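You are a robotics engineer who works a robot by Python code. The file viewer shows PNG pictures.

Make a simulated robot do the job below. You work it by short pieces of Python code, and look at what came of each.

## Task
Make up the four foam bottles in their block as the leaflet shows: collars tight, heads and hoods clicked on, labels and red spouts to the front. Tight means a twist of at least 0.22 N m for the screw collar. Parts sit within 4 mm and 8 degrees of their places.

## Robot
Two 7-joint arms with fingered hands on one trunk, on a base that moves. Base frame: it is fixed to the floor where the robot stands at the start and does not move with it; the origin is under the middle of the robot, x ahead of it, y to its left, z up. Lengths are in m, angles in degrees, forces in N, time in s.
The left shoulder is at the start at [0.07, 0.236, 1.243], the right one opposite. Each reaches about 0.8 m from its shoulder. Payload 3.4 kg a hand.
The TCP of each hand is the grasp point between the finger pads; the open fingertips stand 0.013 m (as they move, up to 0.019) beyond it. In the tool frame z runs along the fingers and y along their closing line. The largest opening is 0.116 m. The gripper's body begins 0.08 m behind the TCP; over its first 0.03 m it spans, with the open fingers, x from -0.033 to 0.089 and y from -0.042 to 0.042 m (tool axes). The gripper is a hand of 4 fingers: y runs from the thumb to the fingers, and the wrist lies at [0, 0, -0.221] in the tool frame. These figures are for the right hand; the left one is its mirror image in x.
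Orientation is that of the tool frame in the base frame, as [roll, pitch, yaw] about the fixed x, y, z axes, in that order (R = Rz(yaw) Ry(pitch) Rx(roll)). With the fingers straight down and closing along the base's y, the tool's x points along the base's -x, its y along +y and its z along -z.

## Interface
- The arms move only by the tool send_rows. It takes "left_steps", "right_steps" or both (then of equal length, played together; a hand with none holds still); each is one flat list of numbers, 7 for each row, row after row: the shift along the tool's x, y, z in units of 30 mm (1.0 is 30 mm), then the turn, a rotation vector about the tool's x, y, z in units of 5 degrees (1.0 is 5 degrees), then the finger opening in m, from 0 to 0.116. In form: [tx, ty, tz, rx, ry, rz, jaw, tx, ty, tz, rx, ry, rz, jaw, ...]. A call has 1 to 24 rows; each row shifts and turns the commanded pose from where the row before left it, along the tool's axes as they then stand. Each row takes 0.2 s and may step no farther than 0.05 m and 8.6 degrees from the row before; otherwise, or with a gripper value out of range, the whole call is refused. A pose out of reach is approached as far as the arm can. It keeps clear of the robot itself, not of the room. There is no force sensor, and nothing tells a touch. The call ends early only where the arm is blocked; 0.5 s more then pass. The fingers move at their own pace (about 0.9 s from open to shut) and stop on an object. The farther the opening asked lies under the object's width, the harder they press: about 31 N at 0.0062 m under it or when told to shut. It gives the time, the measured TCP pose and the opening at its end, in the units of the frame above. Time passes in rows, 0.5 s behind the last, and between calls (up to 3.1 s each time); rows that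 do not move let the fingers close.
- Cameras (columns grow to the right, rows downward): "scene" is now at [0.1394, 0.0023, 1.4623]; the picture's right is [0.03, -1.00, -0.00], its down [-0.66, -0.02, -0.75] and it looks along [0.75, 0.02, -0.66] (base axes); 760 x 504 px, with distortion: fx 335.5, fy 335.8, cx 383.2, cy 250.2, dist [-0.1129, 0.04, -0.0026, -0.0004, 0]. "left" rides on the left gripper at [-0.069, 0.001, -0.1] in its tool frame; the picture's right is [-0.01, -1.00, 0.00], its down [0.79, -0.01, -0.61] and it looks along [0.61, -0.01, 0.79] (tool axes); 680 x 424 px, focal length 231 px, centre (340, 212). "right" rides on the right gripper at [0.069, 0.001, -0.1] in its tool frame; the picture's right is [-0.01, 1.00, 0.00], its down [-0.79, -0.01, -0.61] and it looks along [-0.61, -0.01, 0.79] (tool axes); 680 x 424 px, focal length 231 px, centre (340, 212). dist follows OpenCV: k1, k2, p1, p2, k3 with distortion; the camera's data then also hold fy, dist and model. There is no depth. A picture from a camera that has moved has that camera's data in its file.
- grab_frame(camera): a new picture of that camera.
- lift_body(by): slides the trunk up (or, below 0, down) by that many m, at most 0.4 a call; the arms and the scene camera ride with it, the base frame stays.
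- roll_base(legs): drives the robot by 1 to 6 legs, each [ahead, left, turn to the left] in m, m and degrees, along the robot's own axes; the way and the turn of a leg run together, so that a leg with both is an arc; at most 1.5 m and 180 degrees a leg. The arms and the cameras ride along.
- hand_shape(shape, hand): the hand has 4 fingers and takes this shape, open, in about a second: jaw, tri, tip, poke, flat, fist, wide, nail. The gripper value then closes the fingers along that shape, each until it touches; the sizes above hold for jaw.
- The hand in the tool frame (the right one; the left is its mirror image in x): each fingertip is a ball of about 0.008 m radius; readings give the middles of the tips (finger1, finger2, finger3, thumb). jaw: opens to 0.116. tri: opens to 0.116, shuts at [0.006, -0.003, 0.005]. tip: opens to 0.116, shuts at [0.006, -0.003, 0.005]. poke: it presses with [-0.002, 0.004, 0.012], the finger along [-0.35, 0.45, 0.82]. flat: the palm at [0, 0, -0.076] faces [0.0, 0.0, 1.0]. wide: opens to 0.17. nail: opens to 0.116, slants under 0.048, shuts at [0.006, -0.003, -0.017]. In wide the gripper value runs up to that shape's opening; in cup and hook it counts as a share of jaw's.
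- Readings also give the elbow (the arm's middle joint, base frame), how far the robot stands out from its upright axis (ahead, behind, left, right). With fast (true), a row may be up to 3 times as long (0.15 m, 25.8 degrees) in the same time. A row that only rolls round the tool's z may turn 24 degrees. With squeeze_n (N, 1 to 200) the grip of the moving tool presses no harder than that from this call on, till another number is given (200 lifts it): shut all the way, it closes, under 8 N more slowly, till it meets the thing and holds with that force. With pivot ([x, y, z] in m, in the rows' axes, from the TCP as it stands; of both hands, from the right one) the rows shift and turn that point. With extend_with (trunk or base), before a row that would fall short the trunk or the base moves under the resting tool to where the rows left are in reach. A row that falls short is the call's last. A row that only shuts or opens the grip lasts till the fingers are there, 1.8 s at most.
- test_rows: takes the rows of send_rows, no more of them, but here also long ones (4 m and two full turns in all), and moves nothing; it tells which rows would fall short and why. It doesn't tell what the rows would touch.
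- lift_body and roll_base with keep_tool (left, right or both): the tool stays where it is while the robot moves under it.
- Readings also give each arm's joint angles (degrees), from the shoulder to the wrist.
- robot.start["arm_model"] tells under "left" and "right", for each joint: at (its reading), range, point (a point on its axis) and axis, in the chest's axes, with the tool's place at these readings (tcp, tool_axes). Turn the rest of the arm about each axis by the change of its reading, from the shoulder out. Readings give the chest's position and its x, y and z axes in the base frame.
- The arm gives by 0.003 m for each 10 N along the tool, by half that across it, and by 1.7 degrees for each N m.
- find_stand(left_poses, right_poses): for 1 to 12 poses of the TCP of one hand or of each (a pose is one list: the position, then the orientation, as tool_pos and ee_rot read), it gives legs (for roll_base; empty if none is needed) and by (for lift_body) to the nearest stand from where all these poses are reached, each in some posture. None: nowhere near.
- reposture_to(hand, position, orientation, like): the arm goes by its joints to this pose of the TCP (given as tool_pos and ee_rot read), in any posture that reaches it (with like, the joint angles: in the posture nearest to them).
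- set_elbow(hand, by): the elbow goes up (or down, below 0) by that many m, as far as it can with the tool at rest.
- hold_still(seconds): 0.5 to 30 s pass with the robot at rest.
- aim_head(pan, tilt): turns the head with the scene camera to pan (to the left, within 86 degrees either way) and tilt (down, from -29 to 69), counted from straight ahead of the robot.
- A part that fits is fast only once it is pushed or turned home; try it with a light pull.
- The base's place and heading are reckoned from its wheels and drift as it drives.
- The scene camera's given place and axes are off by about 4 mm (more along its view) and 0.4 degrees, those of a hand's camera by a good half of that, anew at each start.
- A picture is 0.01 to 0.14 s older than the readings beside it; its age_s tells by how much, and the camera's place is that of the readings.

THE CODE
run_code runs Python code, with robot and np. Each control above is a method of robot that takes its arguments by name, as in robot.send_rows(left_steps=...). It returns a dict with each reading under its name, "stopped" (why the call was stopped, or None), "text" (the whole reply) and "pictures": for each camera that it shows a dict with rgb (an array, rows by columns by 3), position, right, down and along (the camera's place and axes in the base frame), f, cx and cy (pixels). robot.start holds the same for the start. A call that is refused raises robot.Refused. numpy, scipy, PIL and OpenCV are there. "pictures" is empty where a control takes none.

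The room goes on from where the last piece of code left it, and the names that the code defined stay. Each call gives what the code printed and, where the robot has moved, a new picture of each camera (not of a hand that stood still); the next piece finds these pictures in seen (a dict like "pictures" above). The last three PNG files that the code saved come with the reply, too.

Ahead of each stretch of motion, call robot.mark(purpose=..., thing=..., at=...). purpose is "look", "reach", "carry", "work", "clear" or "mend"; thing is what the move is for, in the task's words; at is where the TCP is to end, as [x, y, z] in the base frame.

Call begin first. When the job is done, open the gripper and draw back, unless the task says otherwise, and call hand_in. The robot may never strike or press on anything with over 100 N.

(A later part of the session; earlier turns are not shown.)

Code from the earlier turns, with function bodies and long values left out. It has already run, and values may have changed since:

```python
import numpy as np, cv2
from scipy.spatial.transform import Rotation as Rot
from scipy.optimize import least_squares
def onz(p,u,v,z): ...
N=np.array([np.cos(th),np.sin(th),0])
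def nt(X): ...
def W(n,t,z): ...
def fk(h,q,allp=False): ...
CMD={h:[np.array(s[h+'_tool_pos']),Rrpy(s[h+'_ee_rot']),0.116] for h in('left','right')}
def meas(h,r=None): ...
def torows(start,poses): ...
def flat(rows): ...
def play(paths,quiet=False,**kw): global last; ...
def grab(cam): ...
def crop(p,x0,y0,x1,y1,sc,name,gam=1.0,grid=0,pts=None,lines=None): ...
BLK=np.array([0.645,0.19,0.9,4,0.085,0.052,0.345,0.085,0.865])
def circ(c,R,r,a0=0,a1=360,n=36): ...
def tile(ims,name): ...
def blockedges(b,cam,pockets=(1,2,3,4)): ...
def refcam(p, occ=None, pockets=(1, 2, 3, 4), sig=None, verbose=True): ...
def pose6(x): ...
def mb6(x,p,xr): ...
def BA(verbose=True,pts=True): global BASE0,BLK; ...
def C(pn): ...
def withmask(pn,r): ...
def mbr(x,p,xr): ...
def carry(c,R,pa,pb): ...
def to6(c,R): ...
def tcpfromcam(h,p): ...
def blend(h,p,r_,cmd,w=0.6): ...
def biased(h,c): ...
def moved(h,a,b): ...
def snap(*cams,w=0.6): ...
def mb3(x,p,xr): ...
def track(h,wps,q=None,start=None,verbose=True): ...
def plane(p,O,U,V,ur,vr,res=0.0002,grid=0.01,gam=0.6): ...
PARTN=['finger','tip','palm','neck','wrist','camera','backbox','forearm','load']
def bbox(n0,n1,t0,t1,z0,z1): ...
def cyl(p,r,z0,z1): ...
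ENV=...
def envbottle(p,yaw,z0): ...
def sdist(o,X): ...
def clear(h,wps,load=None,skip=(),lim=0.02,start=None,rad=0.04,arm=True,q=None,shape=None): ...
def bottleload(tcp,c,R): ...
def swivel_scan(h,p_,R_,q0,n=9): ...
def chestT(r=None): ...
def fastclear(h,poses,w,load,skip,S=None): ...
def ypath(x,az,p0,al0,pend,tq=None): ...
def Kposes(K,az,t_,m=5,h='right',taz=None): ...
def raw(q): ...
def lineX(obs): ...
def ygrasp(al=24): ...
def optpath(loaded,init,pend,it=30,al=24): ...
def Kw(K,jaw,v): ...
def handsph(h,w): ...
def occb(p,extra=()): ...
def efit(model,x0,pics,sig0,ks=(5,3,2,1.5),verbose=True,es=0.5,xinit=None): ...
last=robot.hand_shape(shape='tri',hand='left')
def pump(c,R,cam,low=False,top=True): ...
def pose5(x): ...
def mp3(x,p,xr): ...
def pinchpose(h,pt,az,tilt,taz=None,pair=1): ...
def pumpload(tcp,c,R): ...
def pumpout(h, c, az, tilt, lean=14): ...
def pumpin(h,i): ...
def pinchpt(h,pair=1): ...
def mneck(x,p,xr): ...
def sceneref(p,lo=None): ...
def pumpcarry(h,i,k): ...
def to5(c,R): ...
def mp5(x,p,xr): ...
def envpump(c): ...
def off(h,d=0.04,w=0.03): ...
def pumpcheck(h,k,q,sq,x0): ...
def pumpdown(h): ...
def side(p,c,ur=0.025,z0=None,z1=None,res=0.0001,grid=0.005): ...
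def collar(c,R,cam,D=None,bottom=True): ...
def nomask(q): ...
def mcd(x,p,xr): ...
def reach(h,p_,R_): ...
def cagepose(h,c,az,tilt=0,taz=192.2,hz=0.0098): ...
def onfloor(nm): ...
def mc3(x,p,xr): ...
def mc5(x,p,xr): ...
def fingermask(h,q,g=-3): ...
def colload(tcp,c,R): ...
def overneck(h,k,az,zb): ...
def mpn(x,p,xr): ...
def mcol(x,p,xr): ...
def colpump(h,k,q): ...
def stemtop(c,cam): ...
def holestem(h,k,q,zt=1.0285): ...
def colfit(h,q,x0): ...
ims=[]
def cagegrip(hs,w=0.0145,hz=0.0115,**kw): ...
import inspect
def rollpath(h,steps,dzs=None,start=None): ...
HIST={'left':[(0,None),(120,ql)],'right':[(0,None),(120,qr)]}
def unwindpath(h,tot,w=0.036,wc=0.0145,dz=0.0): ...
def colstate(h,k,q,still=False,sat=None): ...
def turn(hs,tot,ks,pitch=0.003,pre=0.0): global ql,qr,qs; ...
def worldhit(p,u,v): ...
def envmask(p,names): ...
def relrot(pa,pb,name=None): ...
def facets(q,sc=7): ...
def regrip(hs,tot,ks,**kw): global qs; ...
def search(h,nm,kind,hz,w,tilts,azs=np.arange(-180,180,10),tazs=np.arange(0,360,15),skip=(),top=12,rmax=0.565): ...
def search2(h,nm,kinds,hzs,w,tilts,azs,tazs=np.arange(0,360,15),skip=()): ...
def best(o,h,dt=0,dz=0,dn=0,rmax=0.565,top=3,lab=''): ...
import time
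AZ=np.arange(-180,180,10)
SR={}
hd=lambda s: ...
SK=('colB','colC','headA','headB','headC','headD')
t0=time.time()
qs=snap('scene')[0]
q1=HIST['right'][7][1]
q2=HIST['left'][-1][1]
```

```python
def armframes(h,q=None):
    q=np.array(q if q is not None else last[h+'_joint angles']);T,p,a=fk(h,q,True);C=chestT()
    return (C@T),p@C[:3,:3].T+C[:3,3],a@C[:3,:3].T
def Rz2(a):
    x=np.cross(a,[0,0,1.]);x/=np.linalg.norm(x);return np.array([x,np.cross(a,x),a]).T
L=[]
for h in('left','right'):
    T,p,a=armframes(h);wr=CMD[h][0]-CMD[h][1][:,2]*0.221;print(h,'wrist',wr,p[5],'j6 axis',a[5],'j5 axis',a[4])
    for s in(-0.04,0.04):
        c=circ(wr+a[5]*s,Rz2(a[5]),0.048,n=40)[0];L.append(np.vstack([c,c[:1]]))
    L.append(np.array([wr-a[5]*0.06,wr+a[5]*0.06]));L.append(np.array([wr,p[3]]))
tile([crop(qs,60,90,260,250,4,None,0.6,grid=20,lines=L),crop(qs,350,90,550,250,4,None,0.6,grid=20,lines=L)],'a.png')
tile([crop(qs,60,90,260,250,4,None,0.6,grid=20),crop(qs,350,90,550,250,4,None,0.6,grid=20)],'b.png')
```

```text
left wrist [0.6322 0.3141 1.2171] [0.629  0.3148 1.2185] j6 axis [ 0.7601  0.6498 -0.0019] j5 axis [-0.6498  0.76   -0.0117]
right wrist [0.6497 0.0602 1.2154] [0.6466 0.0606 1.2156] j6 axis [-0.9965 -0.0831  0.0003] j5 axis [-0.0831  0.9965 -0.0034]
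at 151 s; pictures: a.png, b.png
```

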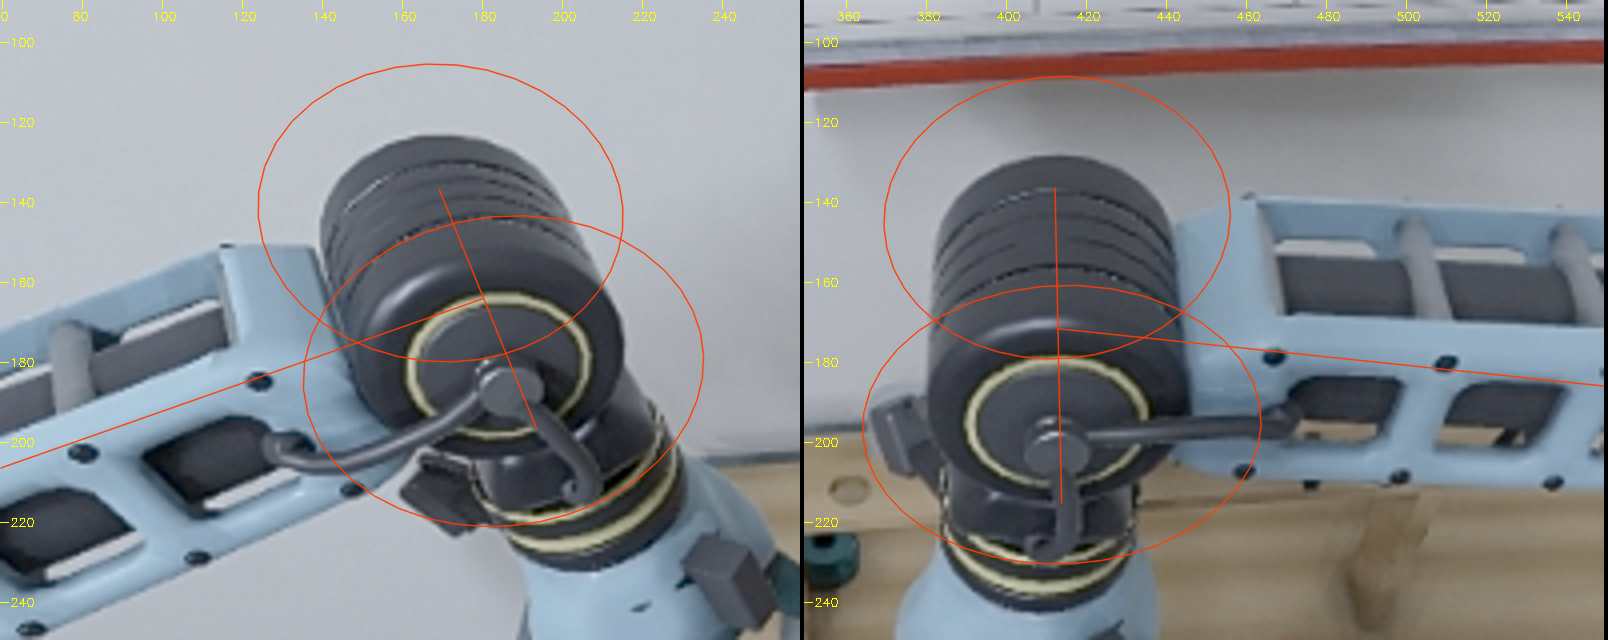

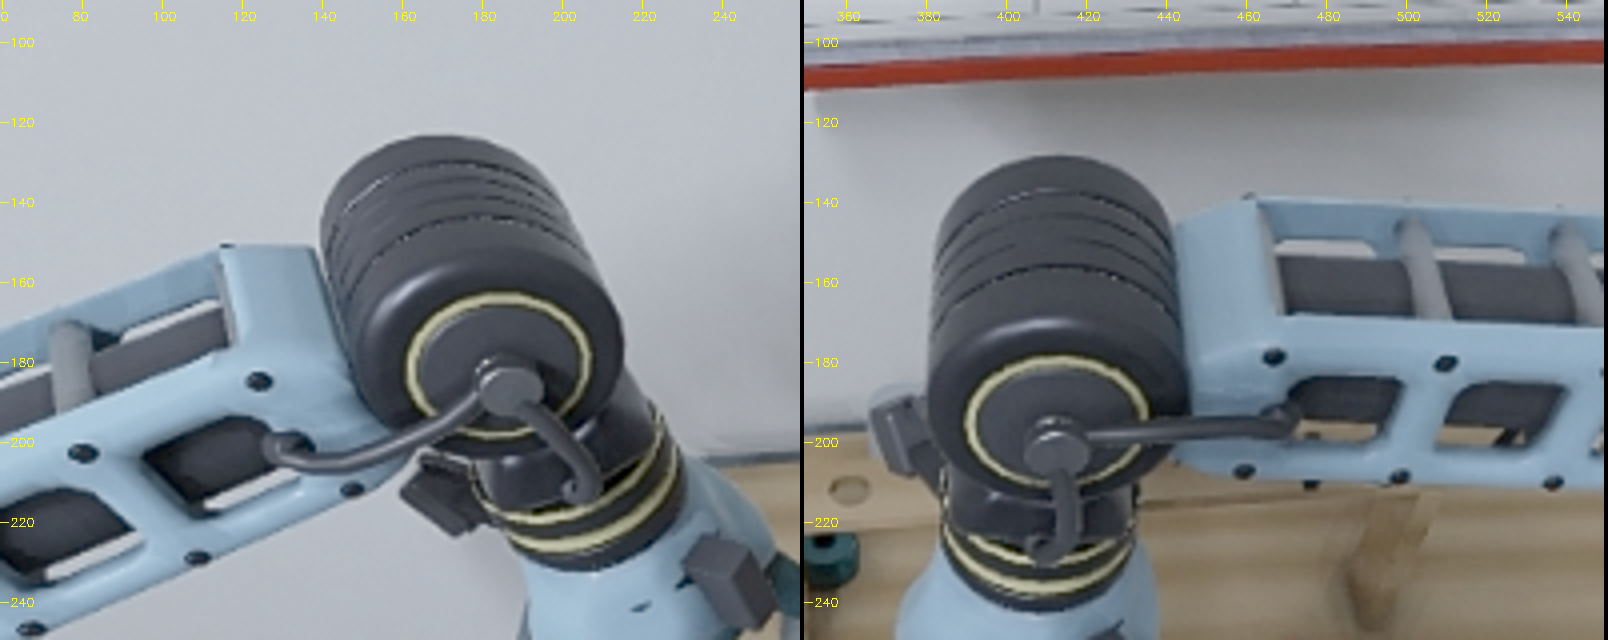

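```python
from scipy.interpolate import BSpline
def stR(h,s):
    s=np.atleast_2d(s);a=np.radians(s[:,3]);x=np.c_[np.cos(a),np.sin(a),0*a]*(1 if h=='right' else -1);z=np.tile([0,0,-1.],(len(s),1))
    R0=np.stack([x,np.cross(z,x),z],2);Q=Rot.from_rotvec(np.radians(np.c_[-s[:,5],s[:,4],0*a])).as_matrix();return Q@R0
def tost(h,p_,R_,aznear=None):
    u=-R_[:,2];ti=np.degrees(np.arccos(np.clip(u[2],-1,1)));d=u[:2]/max(1e-9,np.linalg.norm(u[:2]))*ti
    Q=Rot.from_rotvec(np.radians([-d[1],d[0],0])).as_matrix();x=Q.T@R_[:,0]*(1 if h=='right' else -1);az=np.degrees(np.arctan2(x[1],x[0]))
    if aznear is not None: az=aznear+(az-aznear+180)%360-180
    return np.r_[p_,az,d]
def shoulder(h): return (chestT()@np.r_[0.0663,0.236*(1 if h=='left' else -1),0,1])[:3]+SHOFF
SHOFF=np.zeros(3)
_ring=np.array([[np.cos(u),np.sin(u)] for u in np.arange(10)*np.pi/5])
def bodypts(h,P,R,w,load):
    S=handsph(h,w);S=S[S[:,4]!=4];X=np.einsum('nij,kj->nki',R,S[:,:3])+P[:,None];rr=S[:,3];tag=S[:,4]
    wr=P-R[:,:,2]*0.221;sh=shoulder(h);d=wr-sh;L=np.linalg.norm(d,axis=1);u=d/L[:,None];Lc=np.minimum(L,0.579)
    a=(0.275**2-0.305**2+Lc**2)/(2*Lc);r_=np.sqrt(np.maximum(0.275**2-a**2,0));o=np.cross([0,0,1.],u)*(1 if h=='left' else -1);o/=np.linalg.norm(o,axis=1)[:,None]
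    el=sh+u*a[:,None]+o*r_[:,None];f=el-wr;f/=np.linalg.norm(f,axis=1)[:,None];ax=np.cross(f,R[:,:,2]);ax/=np.linalg.norm(ax,axis=1)[:,None];e2=np.cross(ax,f)
    D=np.concatenate([wr[:,None]+ax[:,None]*s+0.027*(_ring[None,:,:1]*f[:,None]+_ring[None,:,1:]*e2[:,None]) for s in(-0.029,0.029)]+[wr[:,None]]+[wr[:,None]+f[:,None]*s for s in(0.04,0.08,0.13,0.19,0.25,0.305)],1)
    X=np.concatenate([X,D],1);rr=np.r_[rr,[0.007]*20,0.034,[0.038]*4,0.045,0.06];tag=np.r_[tag,[4]*21,[7]*6]
    if load is not None:
        X=np.concatenate([X,np.einsum('nij,kj->nki',R,load)+P[:,None]],1);rr=np.r_[rr,np.zeros(len(load))];tag=np.r_[tag,[8]*len(load)]
    return X,rr,tag,L
def dists(h,S_,w,load,names):
    X,rr,tag,L=bodypts(h,S_[:,:3],stR(h,S_),w,load);A=X.reshape(-1,3)
    return {nm:np.min([sdist(o,A) for o in ENV[nm]],0).reshape(len(S_),-1)-rr for nm in names},tag,L
def spl(C,n):
    k=min(3,len(C)-1);t=np.r_[[0]*k,np.linspace(0,1,len(C)-k+1),[1]*k];return BSpline(t,C,k)(np.linspace(0,1,n))
WS=np.array([1,1,1,0.0015,0.003,0.003])
def plan(h,A,B,via,w,load=None,skip=(),marg=0.018,mg={},n=36,lam=0.05,fix=(),verbose=True,rmax=0.56):
    C0=np.array([A]+list(via)+[B],float);names=[k for k in ENV if k not in skip]
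    d0,_,_=dists(h,spl(C0,n),w,load,names);names=[k for k in names if d0[k].min()<0.09]
    dA,tag,_=dists(h,np.array([A,B]),w,load,names);free=[i for i in range(1,len(C0)-1) if i not in fix]
    def mk(z): C=C0.copy();C[free]+=z.reshape(-1,6)/WS;return C
    def res(z):
        C=mk(z);S_=spl(C,n);d,_,L=dists(h,S_,w,load,names);r_=[]
        ua=np.linalg.norm((S_-A)*WS,axis=1)[:,None];ub=np.linalg.norm((S_-B)*WS,axis=1)[:,None]
        for nm in names:
            m=np.minimum(mg.get(nm,marg),np.minimum(dA[nm][0]+0.3*ua,dA[nm][1]+0.3*ub));v=np.maximum(m-d[nm],0);r_.append(np.sqrt((v**2).sum(1)+1e-12))
        return np.r_[np.concatenate(r_),np.maximum(L-rmax,0),lam*(np.diff(C,axis=0)*WS).ravel(),lam*(np.diff(C,2,axis=0)*WS).ravel()]
    o=least_squares(res,np.zeros(len(free)*6),x_scale=0.01,diff_step=None,max_nfev=40);S_=spl(mk(o.x),120)
    if verbose: showclear(h,S_,w,load,skip)
    return S_
def showclear(h,S_,w,load=None,skip=(),lim=0.018):
    d,tag,L=dists(h,S_,w,load,[k for k in ENV if k not in skip]);o=[]
    for nm,v in d.items():
        for tg in set(tag):
            x=v[:,tag==tg].min(1)
            if x.min()<lim: o.append((x.min(),'%s/%s %.0f@%d'%(nm,PARTN[int(tg)],x.min()*1000,x.argmin()*100/len(S_))))
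    print(h,'clear:',', '.join(b for a,b in sorted(o)) or 'all free','| reach max %.3f'%L.max())
def ptab(S_,k=8):
    for s in S_[np.linspace(0,len(S_)-1,k).astype(int)]: print('   nt',np.round(nt(s[:3]),3),'az %.0f tilt %.1f taz %.0f'%(s[3],np.hypot(*s[4:]),np.degrees(np.arctan2(s[5],s[4]))))
def St(n,t,z,az,tilt=0,taz=0): return np.r_[W(n,t,z),az,tilt*np.cos(np.radians(taz)),tilt*np.sin(np.radians(taz))]
SHOFF=0.04*np.r_[N[:2],0]
GB=tost('left',*cagepose('left',onfloor('colB'),10,5,30,0.0125),10)
AL=tost('left',CMD['left'][0]+[0,0,0.06]+SHOFF,CMD['left'][1],78);print(AL,GB)
pB=plan('left',AL,GB,[St(0.80,0.15,1.02,45,5,100),St(0.85,0.10,0.93,15,12,95),St(0.85,0.04,0.905,10,16,90),St(0.849,0.0,0.902,10,14,85)],0.046,mg={'colB':0.005,'table':0.006});ptab(pB,12)
```

```text
[ 0.6713  0.3226  1.0561 78.     -0.     -0.    ] [ 0.8306  0.1757  0.8885 10.      4.3301  2.5   ]
left clear: colB/tip 0@97, table/tip 2@99, wall/camera 6@99, rack/palm 7@98, ledge/wrist 8@97, colB/finger 8@98, rack/backbox 9@99, ledge/forearm 10@99, rack/tip 11@99, table/finger 12@99, rack/finger 13@99, P1/tip 14@0 | reach max 0.558
   nt [0.724 0.173 1.056] az 78 tilt 0.0 taz 0
   nt [0.745 0.181 1.059] az 88 tilt 11.1 taz 101
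   nt [0.761 0.187 1.059] az 95 tilt 19.9 taz 101
   nt [0.773 0.191 1.056] az 100 tilt 26.3 taz 101
   nt [0.782 0.192 1.051] az 103 tilt 31.0 taz 102
   nt [0.791 0.191 1.045] az 105 tilt 34.6 taz 102
   nt [0.798 0.188 1.039] az 105 tilt 37.0 taz 102
   nt [0.805 0.182 1.029] az 103 tilt 38.6 taz 102
   nt [0.814 0.17  1.016] az 98 tilt 38.8 taz 101
   nt [0.823 0.144 0.994] az 86 tilt 35.4 taz 100
   nt [0.835 0.091 0.954] az 60 tilt 24.4 taz 96
   nt [ 0.849 -0.004  0.888] az 10 tilt 5.0 taz 30
at 151 s; pictures: none, as the robot has not moved
```

```python
def splu(C,n,warp=0.6):
    S_=spl(C,200);c=np.r_[0,np.cumsum(np.linalg.norm(np.diff(S_,axis=0)*WS,axis=1))];u=np.linspace(0,1,n);u=u-warp*np.sin(2*np.pi*u)/(2*np.pi)
    return np.array([np.interp(u*c[-1],c,S_[:,i]) for i in range(6)]).T
def plan(h,A,B,via,w,load=None,skip=(),marg=0.018,mg={},n=40,lam=0.05,fix=(),verbose=True,rmax=0.56,pri=0.03):
    C0=np.array([A]+list(via)+[B],float);names=[k for k in ENV if k not in skip]
    d0,_,_=dists(h,splu(C0,n),w,load,names);names=[k for k in names if d0[k].min()<0.08]
    dA,tag,_=dists(h,np.array([A,B]),w,load,names);free=[i for i in range(1,len(C0)-1) if i not in fix]
    def mk(z): C=C0.copy();C[free]+=z.reshape(-1,6)/WS;return C
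    def res(z):
        C=mk(z);S_=splu(C,n);d,_,L=dists(h,S_,w,load,names);r_=[]
        ua=np.linalg.norm((S_-A)*WS,axis=1)[:,None];ub=np.linalg.norm((S_-B)*WS,axis=1)[:,None]
        for nm in names:
            m=np.minimum(mg.get(nm,marg),np.minimum(dA[nm][0]+0.15*ua,dA[nm][1]+0.15*ub));v=np.maximum(m-d[nm],0);r_.append(np.sqrt((v**2).sum(1)+1e-12))
        dl=np.linalg.norm(np.diff(C,axis=0)*WS,axis=1).sum()
        return np.r_[np.concatenate(r_),np.maximum(L-rmax,0),lam*dl,pri*z]
    o=least_squares(res,np.zeros(len(free)*6),x_scale=0.01,max_nfev=30);S_=splu(mk(o.x),150,0)
    if verbose: showclear(h,S_,w,load,skip)
    return S_
t0=time.time()
pB=plan('left',AL,GB,[St(0.80,0.15,1.02,45,5,100),St(0.85,0.10,0.93,15,12,95),St(0.85,0.04,0.905,10,16,90),St(0.849,0.0,0.902,10,14,85)],0.046,mg={'colB':0.006,'table':0.006});ptab(pB,16);print(time.time()-t0)
GC=tost('right',*cagepose('right',onfloor('colC'),-130,6,215,0.0125),-130)
AR=tost('right',CMD['right'][0]+[0,0,0.06]+SHOFF,CMD['right'][1],38);print(AR)
for az in(-150,-130,-110,-90,-70,-50,40,60):
    print(az,end=' ');showclear('right',np.array([tost('right',*cagepose('right',onfloor('colC'),az,6,215,0.0125),az)]),0.046,skip=('colC','table'),lim=0.03)
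```

```text
left clear: colB/tip 1@90, table/tip 2@99, wall/camera 6@98, rack/palm 8@99, rack/backbox 9@99, ledge/forearm 10@99, colB/finger 11@93, rack/tip 11@99, table/finger 12@99, rack/finger 13@99, ledge/wrist 14@90, P1/tip 14@1 | reach max 0.558
   nt [0.724 0.173 1.056] az 78 tilt 0.0 taz 0
   nt [0.74  0.166 1.052] az 73 tilt 1.1 taz 79
   nt [0.757 0.157 1.045] az 68 tilt 2.3 taz 80
   nt [0.773 0.148 1.037] az 62 tilt 3.6 taz 82
   nt [0.789 0.138 1.027] az 57 tilt 4.8 taz 83
   nt [0.802 0.127 1.016] az 52 tilt 5.9 taz 85
   nt [0.814 0.117 1.002] az 48 tilt 7.0 taz 87
   nt [0.824 0.105 0.988] az 44 tilt 8.1 taz 89
   nt [0.832 0.094 0.972] az 40 tilt 9.1 taz 91
   nt [0.838 0.081 0.956] az 37 tilt 10.0 taz 93
   nt [0.843 0.067 0.94 ] az 35 tilt 11.0 taz 94
   nt [0.846 0.051 0.926] az 32 tilt 11.8 taz 94
   nt [0.848 0.033 0.913] az 28 tilt 12.2 taz 94
   nt [0.85  0.017 0.903] az 22 tilt 11.5 taz 90
   nt [0.851 0.004 0.894] az 15 tilt 8.1 taz 77
   nt [ 0.849 -0.004  0.888] az 10 tilt 5.0 taz 30
9.483717918395996
[ 0.6888  0.0686  1.0544 38.     -0.     -0.    ]
-150 right clear: ledge/forearm 11@0, ledge/wrist 23@0, rack/finger 26@0, rack/palm 28@0, wall/backbox 29@0, hoodC/finger 29@0 | reach max 0.520
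-130 right clear: ledge/forearm 11@0, rack/finger 17@0, wall/finger 18@0, ledge/wrist 23@0, wall/tip 27@0 | reach max 0.520
-110 right clear: wall/finger 11@0, ledge/forearm 11@0, ledge/wrist 23@0, wall/tip 25@0, rack/finger 25@0 | reach max 0.520
-90 right clear: wall/finger 10@0, ledge/forearm 11@0, rack/finger 17@0, ledge/wrist 23@0, wall/tip 27@0, rack/palm 29@0 | reach max 0.520
-70 right clear: ledge/forearm 11@0, wall/finger 11@0, ledge/wrist 23@0, rack/finger 24@0, wall/tip 28@0, rack/palm 29@0 | reach max 0.520
-50 right clear: wall/finger 10@0, ledge/forearm 11@0, ledge/wrist 23@0, wall/tip 25@0, wall/camera 28@0 | reach max 0.520
40 right clear: wall/camera -3@0, ledge/forearm 11@0, rack/finger 20@0, wall/finger 23@0, ledge/wrist 23@0, rack/palm 28@0, wall/tip 30@0 | reach max 0.520
60 right clear: ledge/forearm 11@0, wall/camera 13@0, wall/finger 13@0, rack/finger 19@0, ledge/wrist 23@0, wall/tip 25@0 | reach max 0.520
at 151 s; pictures: none, as the robot has not moved
```

```python
pB=plan('left',AL,GB,[St(0.80,0.15,1.02,45,5,100),St(0.85,0.10,0.93,15,12,95),St(0.85,0.04,0.908,10,16,90),St(0.849,-0.003,0.904,10,14,85)],0.05,mg={'colB':0.007,'table':0.006},lam=0.02,pri=0.01);ptab(pB,16)
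for az in(50,60,70,80,90,100,120,150):
  for ti,ta in((6,215),(7,240)):
    print(az,ti,ta,end=' ');showclear('right',np.array([tost('right',*cagepose('right',onfloor('colC'),az,ti,ta,0.0125),az)]),0.046,skip=('colC','table'),lim=0.022)
```

```text
left clear: table/tip 1@99, colB/tip 3@90, wall/camera 6@98, rack/palm 8@99, rack/backbox 9@99, ledge/forearm 10@99, colB/finger 12@93, rack/tip 12@99, table/finger 12@99, ledge/wrist 14@91, P1/tip 14@0, rack/finger 14@99 | reach max 0.558
   nt [0.724 0.173 1.056] az 78 tilt 0.0 taz 0
   nt [0.742 0.167 1.054] az 72 tilt 1.2 taz 75
   nt [0.76  0.16  1.051] az 65 tilt 2.5 taz 76
   nt [0.778 0.152 1.044] az 59 tilt 3.8 taz 78
   nt [0.794 0.143 1.035] az 52 tilt 5.1 taz 81
   nt [0.809 0.134 1.022] az 47 tilt 6.3 taz 83
   nt [0.821 0.124 1.007] az 41 tilt 7.4 taz 86
   nt [0.83  0.114 0.99 ] az 37 tilt 8.4 taz 88
   nt [0.837 0.103 0.972] az 34 tilt 9.3 taz 90
   nt [0.842 0.09  0.954] az 32 tilt 10.2 taz 92
   nt [0.845 0.074 0.937] az 31 tilt 11.0 taz 92
   nt [0.846 0.056 0.924] az 31 tilt 11.7 taz 92
   nt [0.847 0.035 0.914] az 29 tilt 12.4 taz 91
   nt [0.85  0.018 0.904] az 23 tilt 12.0 taz 90
   nt [0.851 0.005 0.895] az 15 tilt 8.4 taz 78
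   nt [ 0.849 -0.004  0.888] az 10 tilt 5.0 taz 30
50 6 215 right clear: wall/camera 4@0, ledge/forearm 11@0, rack/finger 17@0, wall/finger 18@0 | reach max 0.520
50 7 240 right clear: wall/camera 2@0, ledge/forearm 11@0, wall/finger 17@0, rack/finger 19@0 | reach max 0.526
60 6 215 right clear: ledge/forearm 11@0, wall/camera 13@0, wall/finger 13@0, rack/finger 19@0 | reach max 0.520
60 7 240 right clear: ledge/forearm 11@0, wall/camera 11@0, wall/finger 12@0, rack/finger 21@0 | reach max 0.526
70 6 215 right clear: wall/finger 11@0, ledge/forearm 11@0 | reach max 0.520
70 7 240 right clear: wall/finger 10@0, ledge/forearm 11@0, wall/camera 22@0 | reach max 0.526
80 6 215 right clear: wall/finger 9@0, ledge/forearm 11@0, rack/finger 20@0 | reach max 0.520
80 7 240 right clear: wall/finger 9@0, ledge/forearm 11@0, rack/finger 21@0 | reach max 0.526
90 6 215 right clear: wall/finger 10@0, ledge/forearm 11@0, rack/finger 17@0 | reach max 0.520
90 7 240 right clear: wall/finger 9@0, ledge/forearm 11@0, rack/finger 19@0 | reach max 0.526
100 6 215 right clear: ledge/forearm 11@0, wall/finger 12@0, rack/finger 19@0 | reach max 0.520
100 7 240 right clear: ledge/forearm 11@0, wall/finger 11@0, rack/finger 21@0 | reach max 0.526
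120 6 215 right clear: wall/finger 9@0, ledge/forearm 11@0 | reach max 0.520
120 7 240 right clear: wall/finger 9@0, ledge/forearm 11@0 | reach max 0.526
150 6 215 right clear: rack/camera -10@0, ledge/forearm 11@0, wall/finger 16@0 | reach max 0.520
150 7 240 right clear: rack/camera -7@0, ledge/forearm 11@0, wall/finger 15@0 | reach max 0.526
at 151 s; pictures: none, as the robot has not moved
```

```python
VB=St(0.846,0.062,0.925,14,12,92)
pB1=plan('left',AL,VB,[St(0.79,0.16,1.05,55,4,90),St(0.84,0.11,0.98,25,9,92)],0.05,lam=0.02,pri=0.02);ptab(pB1,6)
pB2=splu(np.array([VB,St(0.849,0.03,0.910,10,14,88),St(0.849,0.0,0.906,10,14,85),St(0.849,-0.004,0.899,10,10,70),GB]),100,0);showclear('left',pB2,0.05)
GC=tost('right',*cagepose('right',onfloor('colC'),65,6,220,0.0125),65)
VC=St(0.868,-0.352,0.925,62,20,205)
showclear('right',np.array([VC]),0.046)
pC1=plan('right',AR,VC,[St(0.74,-0.20,1.06,45,8,200),St(0.80,-0.37,1.02,55,18,205),St(0.85,-0.37,0.96,60,22,205)],0.046,lam=0.02,pri=0.02,marg=0.025);ptab(pC1,10)
pC2=plan('right',VC,GC,[St(0.882,-0.342,0.910,64,14,210),St(0.887,-0.338,0.9,65,10,215)],0.046,mg={'colC':0.007,'table':0.006},lam=0.01,pri=0.01);ptab(pC2,6)
```

```text
left clear: rack/finger 7@99, rack/tip 9@99, wall/camera 14@99, P1/tip 14@0 | reach max 0.506
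   nt [0.724 0.173 1.056] az 78 tilt 0.0 taz 0
   nt [0.758 0.151 1.042] az 68 tilt 2.8 taz 75
   nt [0.786 0.128 1.017] az 56 tilt 5.3 taz 82
   nt [0.812 0.106 0.987] az 44 tilt 7.7 taz 86
   nt [0.833 0.085 0.957] az 30 tilt 9.9 taz 89
   nt [0.846 0.062 0.925] az 14 tilt 12.0 taz 92
left clear: table/tip 1@99, wall/camera 6@82, rack/finger 7@6, rack/tip 7@8, rack/palm 8@99, rack/backbox 9@99, ledge/wrist 9@69, ledge/forearm 10@93, colB/tip 10@54, table/finger 12@99, colB/finger 15@99 | reach max 0.558
right clear: rack/finger 8@0, ledge/wrist 13@0 | reach max 0.452
right clear: rack/finger 8@99, ledge/wrist 13@99 | reach max 0.452
   nt [ 0.688 -0.078  1.054] az 38 tilt 0.0 taz 0
   nt [ 0.707 -0.12   1.069] az 40 tilt 4.4 taz -137
   nt [ 0.726 -0.167  1.075] az 43 tilt 9.3 taz -140
   nt [ 0.743 -0.212  1.073] az 47 tilt 13.9 taz -142
   nt [ 0.76  -0.259  1.064] az 51 tilt 18.7 taz -144
   nt [ 0.776 -0.301  1.049] az 55 tilt 23.0 taz -146
   nt [ 0.795 -0.344  1.027] az 58 tilt 27.1 taz -147
   nt [ 0.819 -0.376  0.999] az 61 tilt 29.6 taz -148
   nt [ 0.849 -0.381  0.958] az 62 tilt 27.1 taz -150
   nt [ 0.868 -0.352  0.925] az 62 tilt 20.0 taz -155
right clear: table/tip 1@99, colC/tip 7@70, rack/finger 8@0, ledge/forearm 11@99, table/finger 11@99, wall/finger 11@99, ledge/wrist 13@0, colC/finger 13@90, wall/camera 17@99 | reach max 0.521
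   nt [ 0.868 -0.352  0.925] az 62 tilt 20.0 taz -155
   nt [ 0.873 -0.35   0.914] az 62 tilt 19.4 taz -152
   nt [ 0.877 -0.347  0.905] az 63 tilt 16.9 taz -149
   nt [ 0.881 -0.344  0.898] az 63 tilt 13.6 taz -147
   nt [ 0.884 -0.341  0.893] az 64 tilt 9.9 taz -144
   nt [ 0.887 -0.339  0.888] az 65 tilt 6.0 taz -140
at 151 s; pictures: none, as the robot has not moved
```

```python
robot.mark(purpose='clear',thing='screw collars on the green and pink bottles',at=[float(x) for x in CMD['right'][0]+[0,0,0.06]])
P_={}
for h in('left','right'):
    p_,R_,_=CMD[h];P_[h]=[[p_,R_,0.036]]+[[p_+[0,0,z],R_,w] for z,w in((0.008,0.04),(0.028,0.044),(0.048,0.046),(0.06,0.046))]
play(P_)
b0=np.array(last['robot x, y, heading']);pre=snap('left','right','scene');m0={h:meas(h) for h in CMD}
robot.mark(purpose='reach',thing='screw collars behind the rack',at=[float(x) for x in CMD['left'][0]+0.04*np.r_[N[:2],0]])
r=robot.roll_base(legs=[[0.04,0,0]]);last=r;print(r['text'])
b1=np.array(r['robot x, y, heading']);print(b0,b1)
for h in CMD: print(h,meas(h)[0]-m0[h][0])
```

```text
left pos [0.6313 0.316  1.058 ] nt [0.6838 0.1755 1.058 ] err mm [-0.9  1.9  1.9] rot err [-0.18  0.14  0.3 ] open 0.0453 q [85.4, 54.0, -79.0, 116.6, -89.0, 97.6, 38.4] elbow nt [0.5172 0.4252 1.2384]
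right pos [0.6488 0.0602 1.053 ] nt [ 0.6469 -0.0783  1.053 ] err mm [-0.9  0.  -1.4] rot err [-0.18  0.24  0.1 ] open 0.0451 q [88.8, 32.8, -83.5, 115.5, -88.3, 95.8, -32.9] elbow nt [ 0.578  -0.3715  1.2445]
t 153.8 stopped None chest [0.2633, 0.0424, 1.2466]
t: 156.7
left_tool_pos: [0.6572, 0.3199, 1.0554]
left_ee_rot: [179.8, -0.3, -101.7]
left_opening: 0.0453
left_shape: tri
left_fingertips: [[-0.0184, 0.0306, 0.0049], [0.0199, 0.0315, 0.0053], [0.0195, -0.0319, 0.0046], [-0.0191, -0.0304, 0.0045]]
left_joint angles: [85.4, 54.0, -79.0, 116.5, -89.1, 97.6, 38.3]
left_elbow: [0.4338, 0.5292, 1.2367]
right_tool_pos: [0.6747, 0.0671, 1.0532]
right_ee_rot: [-180.0, 0.4, 38.0]
right_opening: 0.0451
right_shape: tri
right_fingertips: [[0.0197, 0.0312, 0.0047], [-0.0196, 0.0308, 0.0045], [-0.0186, -0.0312, 0.0047], [0.019, -0.0309, 0.0057]]
right_joint angles: [88.8, 32.7, -83.5, 115.4, -88.3, 95.8, -33.0]
right_elbow: [0.667, -0.2381, 1.2488]
trunk travel left (down, up): [-0.754, 0.186]
robot x, y, heading: [0.285, 0.0488, 11.9]
stands out: [0.493, 0.263, 0.508, 0.42]
chest position: [0.2869, 0.0479, 1.247]
chest axes: [[0.9771, 0.2127, -0.0047], [-0.2127, 0.9771, -0.0005], [0.0045, 0.0015, 1.0]]
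head pan, tilt: [-5.0, 55.0]
stopped in leg 1: the robot was blocked; the commanded pose is now the measured one
[ 0.2634  0.0409 12.3   ] [ 0.285   0.0488 11.9   ]
left [ 0.0259  0.0039 -0.0026]
right [0.0259 0.0069 0.0002]
at 157 s; pictures: scene, right, left
```

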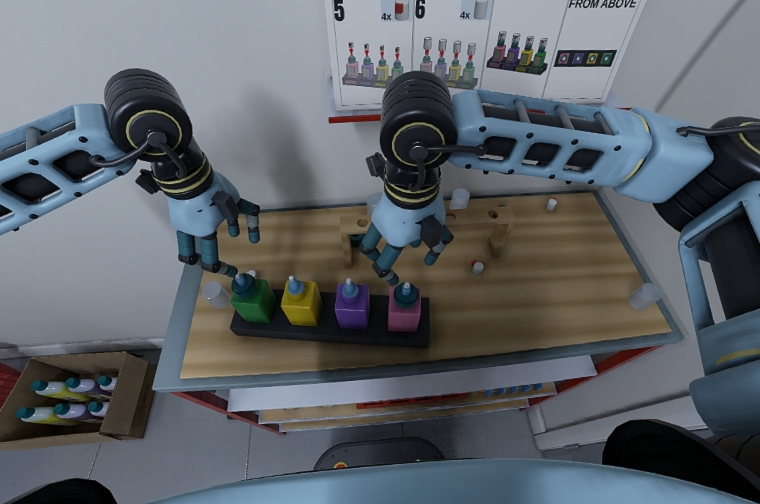

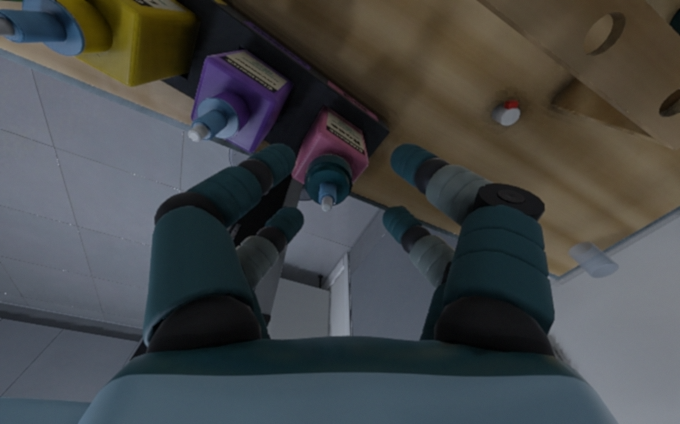

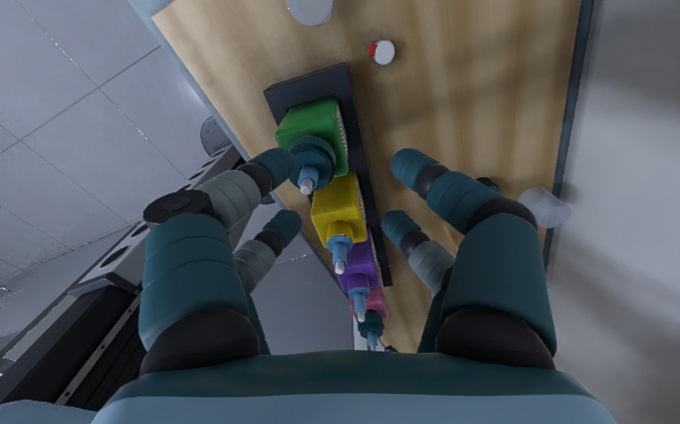

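```python
for h in CMD:
    p_,R_=meas(h);a,Ra=tcpfromcam(h,r['pictures'][h]);CMD[h]=[(p_+a)/2,Rot.from_matrix([R_,Ra]).mean().as_matrix(),0.046]
    print(h,p_,a,np.round(np.degrees(Rot.from_matrix(R_@Ra.T).as_rotvec()),2))
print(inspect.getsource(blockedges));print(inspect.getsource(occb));print(BLK)
post=snap('left','right','scene')
def blkfit(pics,x0=None,sig=(0.002,0.002,0.001,0.5)):
    P=[]
    for p in pics: q=dict(p);q['mask']=p['mask']|occb(p);P.append(q)
    x0=np.array(BLK[:4]) if x0 is None else x0
    return efit(lambda x,p,xr:blockedges(np.r_[x,BLK[4:]],p['position'],()),x0,P,sig,ks=(5,3,2,1.5))
for pics in(pre,post):
    for p in pics: print(p['cam'],end=' ');blkfit([p])
    x=blkfit(pics)
ims=[crop(p,*box,2,None,0.7,pts=np.vstack([a for a,b in blockedges(BLK,p['position'],())])) for p,box in zip(post,[(200,20,480,340),(100,0,420,200),(210,240,450,370)])];tile(ims,'a.png')
```

```text
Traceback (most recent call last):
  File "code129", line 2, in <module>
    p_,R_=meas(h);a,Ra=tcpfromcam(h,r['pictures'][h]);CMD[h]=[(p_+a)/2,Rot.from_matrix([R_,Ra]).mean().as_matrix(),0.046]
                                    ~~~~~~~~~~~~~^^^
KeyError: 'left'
at 157 s; pictures: none, as the robot has not moved
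```

```python
for h in CMD:
    p_,R_=meas(h);a,Ra=tcpfromcam(h,grab(h));CMD[h]=[(p_+a)/2,Rot.from_matrix([R_,Ra]).mean().as_matrix(),0.046]
    print(h,p_,a,np.round(np.degrees(Rot.from_matrix(R_@Ra.T).as_rotvec()),2))
print(BLK)
post=snap('left','right','scene')
def blkfit(pics,x0=None,sig=(0.002,0.002,0.001,0.5)):
    P=[]
    for p in pics: q=dict(p);q['mask']=p['mask']|occb(p);P.append(q)
    x0=np.array(BLK[:4]) if x0 is None else x0
    return efit(lambda x,p,xr:blockedges(np.r_[x,BLK[4:]],p['position'],()),x0,P,sig,ks=(5,3,2,1.5))
for pics in(pre,post):
    for p in pics: print(p['cam'],end=' ');blkfit([p])
    x=blkfit(pics)
ims=[crop(p,*box,2,None,0.7,pts=np.vstack([a for a,b in blockedges(BLK,p['position'],())])) for p,box in zip(post,[(200,20,480,340),(100,0,420,200),(210,240,450,370)])];tile(ims,'a.png')
```

```text
left [0.6572 0.3199 1.0554] [0.6574 0.3203 1.0572] [-0.12  0.11  0.01]
right [0.6747 0.0671 1.0532] [0.6744 0.0669 1.0548] [ 0.07 -0.14  0.05]
[0.6404 0.187  0.9057 3.8092 0.085  0.0513 0.3479 0.0821 0.8728]
left fit [0.6404 0.1888 0.9059 3.9793] 
 sd [0.0002 0.0001 0.0006 0.1254] n 93 med res px 0.22
right fit [0.639  0.1859 0.9042 3.92  ] 
 sd [0.0002 0.0003 0.0006 0.1013] n 49 med res px 0.29
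scene fit [0.639  0.187  0.9073 3.7343] 
 sd [0.0002 0.0001 0.0005 0.0855] n 112 med res px 0.07
fit [0.6397 0.1885 0.9058 3.5857] 
 sd [0.0001 0.0001 0.0004 0.0316] n 245 med res px 0.39
left fit [0.6402 0.188  0.9061 3.8703] 
 sd [0.0001 0.0001 0.0005 0.0536] n 102 med res px 0.08
right fit [0.6401 0.1869 0.9067 3.5824] 
 sd [0.0002 0.0003 0.0008 0.1126] n 43 med res px 0.15
scene fit [0.6382 0.1864 0.9075 3.7653] 
 sd [0.0002 0.0001 0.0005 0.0806] n 113 med res px 0.09
fit [0.6395 0.1875 0.9068 3.9645] 
 sd [0.0001 0.0001 0.0004 0.0383] n 249 med res px 0.45
at 157 s; pictures: a.png
```

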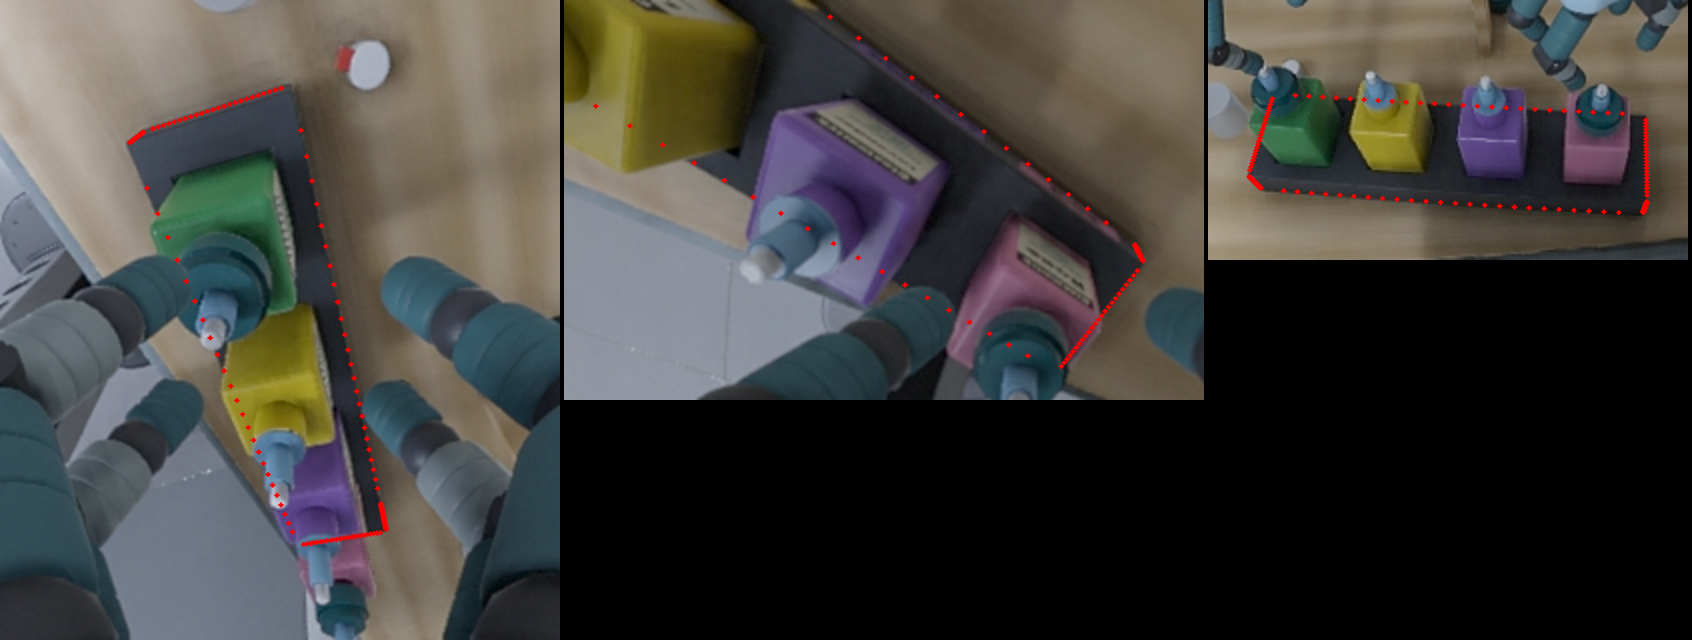

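```python
SHOFF=np.zeros(3);print(nt(shoulder('left')),nt(shoulder('right')))
def st2(h,s,w): return (s[:3].copy(),stR(h,s)[0],w)
def testS(h,S_,w=0.04,start=None):
    ps=[list(st2(h,s,w)) for s in S_[np.linspace(0,len(S_)-1,25).astype(int)[1:]]]
    print(h,robot.test_rows(**{h+'_steps':flat(torows(start or CMD[h],ps))})['text'])
AL=tost('left',*CMD['left'][:2],78);AR=tost('right',*CMD['right'][:2],38)
VB=St(0.852,0.075,0.93,14,12,98);VC=St(0.872,-0.365,0.922,62,21,208)
pB1=plan('left',AL,VB,[St(0.78,0.16,1.05,55,4,90),St(0.84,0.12,0.98,25,9,92)],0.05,lam=0.02,pri=0.02);ptab(pB1,6)
pB2=splu(np.array([VB,St(0.851,0.03,0.910,10,14,88),St(0.849,0.0,0.906,10,14,85),St(0.849,-0.004,0.899,10,10,70),GB]),100,0);showclear('left',pB2,0.05)
testS('left',np.vstack([pB1,pB2]))
pC1=plan('right',AR,VC,[St(0.73,-0.20,1.07,45,10,210),St(0.79,-0.38,1.03,55,25,210),St(0.85,-0.385,0.96,60,25,208)],0.046,lam=0.02,pri=0.02,marg=0.025);ptab(pC1,8)
pC2=plan('right',VC,GC,[St(0.882,-0.342,0.910,64,14,210),St(0.887,-0.338,0.9,65,10,215)],0.046,mg={'colC':0.007,'table':0.006},lam=0.01,pri=0.01)
testS('right',np.vstack([pC1,pC2]))
```

```text
[0.3565 0.2223 1.2466] [ 0.3572 -0.2497  1.2468]
left clear: wall/camera 10@99, rack/finger 15@99, P1/tip 16@0 | reach max 0.519
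   nt [0.71  0.174 1.056] az 78 tilt 0.3 taz 43
   nt [0.746 0.153 1.051] az 66 tilt 3.6 taz 67
   nt [0.779 0.134 1.027] az 53 tilt 6.2 taz 78
   nt [0.807 0.115 0.997] az 40 tilt 8.3 taz 85
   nt [0.832 0.096 0.965] az 27 tilt 10.3 taz 92
   nt [0.852 0.075 0.93 ] az 14 tilt 12.0 taz 98
left clear: table/tip 1@99, wall/camera 6@84, rack/palm 8@99, ledge/wrist 8@72, rack/backbox 9@99, ledge/forearm 9@92, colB/tip 10@59, rack/finger 10@29, rack/tip 11@31, table/finger 12@99, colB/finger 15@99 | reach max 0.573
left every row is in reach
left fingertips at the last pose, as now bent (base frame): [[0.842, 0.209, 0.881], [0.804, 0.202, 0.884], [0.815, 0.141, 0.886], [0.853, 0.148, 0.883]]
right clear: ledge/wrist 16@99, colC/tip 18@99 | reach max 0.475
   nt [ 0.673 -0.077  1.054] az 38 tilt 0.5 taz 36
   nt [ 0.697 -0.133  1.074] az 39 tilt 5.4 taz -123
   nt [ 0.721 -0.192  1.073] az 42 tilt 11.4 taz -130
   nt [ 0.745 -0.25   1.061] az 46 tilt 17.3 taz -134
   nt [ 0.77  -0.308  1.04 ] az 50 tilt 23.4 taz -137
   nt [ 0.797 -0.359  1.013] az 54 tilt 28.7 taz -139
   nt [ 0.833 -0.385  0.968] az 58 tilt 29.2 taz -143
   nt [ 0.872 -0.365  0.922] az 62 tilt 21.0 taz -152
right clear: table/tip 1@99, colC/tip 7@45, ledge/forearm 11@99, table/finger 11@99, wall/finger 11@99, colC/finger 13@90, ledge/wrist 16@0, wall/camera 17@99, rack/finger 18@20 | reach max 0.537
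right every row is in reach
right fingertips at the last pose, as now bent (base frame): [[0.974, -0.14, 0.887], [0.958, -0.174, 0.884], [0.902, -0.148, 0.881], [0.918, -0.114, 0.884]]
at 157 s; pictures: scene
```

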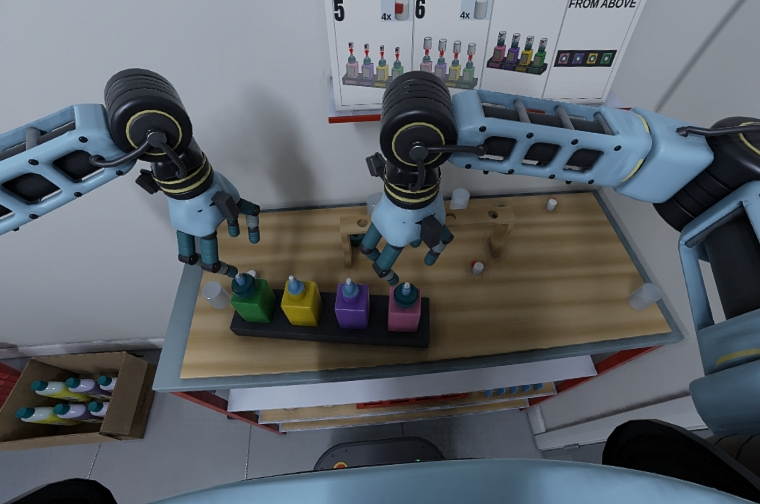

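```python
def rowsS(h,S_,w,v=0.04,wmax=7.8,n=None,ease=(0.5,0.4)):
    R=stR(h,S_);dp=np.linalg.norm(np.diff(S_[:,:3],axis=0),axis=1);da=np.degrees((Rot.from_matrix(R[1:])*Rot.from_matrix(R[:-1]).inv()).magnitude())
    vv=np.interp(np.linspace(0,1,len(dp)),np.linspace(0,1,len(np.atleast_1d(v))),np.atleast_1d(v));c=np.r_[0,np.cumsum(np.maximum(np.maximum(dp/vv,da/wmax),1e-9))]
    m=max(int(np.ceil(c[-1]+(2-sum(ease)))),n or 2);wt=np.ones(m);wt[0]=ease[0];wt[-1]=ease[1];u=np.cumsum(wt)/wt.sum()*c[-1]
    ww=np.interp(np.linspace(0,1,len(S_)),np.linspace(0,1,len(np.atleast_1d(w))),np.atleast_1d(w))
    return [list(st2(h,np.array([np.interp(x,c,S_[:,i]) for i in range(6)]),float(np.interp(x,c,ww)))) for x in u]
def runS(paths,sync=True,**kw):
    n=max(len(rowsS(h,*a)) for h,a in paths.items()) if sync else None
    return play({h:rowsS(h,*a,**({'n':n} if len(a)<5 else {})) for h,a in paths.items()},**kw)
GB=tost('left',*cagepose('left',onfloor('colB'),10,6,60,0.0128),10);showclear('left',GB[None],0.046)
robot.mark(purpose='reach',thing='screw collars for the yellow and purple bottles',at=[float(x) for x in VC[:3]])
runS({'left':(pB1,0.05,[0.035,0.035,0.02]),'right':(pC1,0.046,[0.04,0.04,0.04,0.02])})
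ql,qr,qs=snap('left','right','scene')
def envlines(nm):
    L=[]
    for o in ENV[nm]:
        if o[0]=='box':
            g=lambda s:o[1]+o[2]@(o[3]*s)
            for i in range(3):
                for a in(-1,1):
                    for b in(-1,1):
                        s=np.roll([0,a,b],i)*1.;e=np.roll([1,0,0],i);L.append(np.array([g(s+e*u) for u in np.linspace(-1,1,12)]))
        else:
            for s in(-1,1): c=circ(o[1]+[0,0,s*o[3]],np.eye(3),o[2],n=24)[0];L.append(np.vstack([c,c[:1]]))
    return L
def over(p,nms,box=None,sc=2,name=None,gam=0.7):
    L=[]
    for nm in nms:
        for l in envlines(nm):
            l=l[(l-p['position'])@p['along']>0.02]
            if len(l)>1: L.append(l)
    box=box or (0,0,p['rgb'].shape[1],p['rgb'].shape[0]);return crop(p,*box,sc,name,gam,lines=L)
over(ql,['rack','colB','hoodB','table','block'],name='a.png');over(qr,['rack','colC','hoodC','table','headB','headD'],name='b.png');crop(qs,150,60,610,380,3,'c.png',0.8)
```

```text
left clear: table/tip 1@0, rack/palm 7@0, wall/camera 8@0, rack/backbox 8@0, colB/tip 10@0, table/finger 11@0, rack/tip 11@0, ledge/forearm 12@0, colB/finger 13@0, rack/finger 14@0 | reach max 0.566
left pos [0.8152 0.2519 0.9302] nt [0.85   0.0739 0.9302] err mm [-1.7 -1.5  0.2] rot err [ 0.14 -0.01  0.03] open 0.0493 q [74.3, 23.6, -82.3, 67.0, -94.4, 78.0, -46.7] elbow nt [0.6114 0.3042 1.1776]
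right pos [ 0.9287 -0.1732  0.9214] nt [ 0.8711 -0.3655  0.9214] err mm [-0.7 -0.7 -0.6] rot err [ 0.12 -0.25 -0.  ] open 0.0451 q [73.7, 61.4, -88.3, 83.9, -100.0, 55.3, -115.1] elbow nt [ 0.5053 -0.473   1.2028]
t 160.9 stopped None chest [0.2872, 0.0464, 1.2465]
at 161 s; pictures: scene, right, left, a.png, b.png, c.png
```

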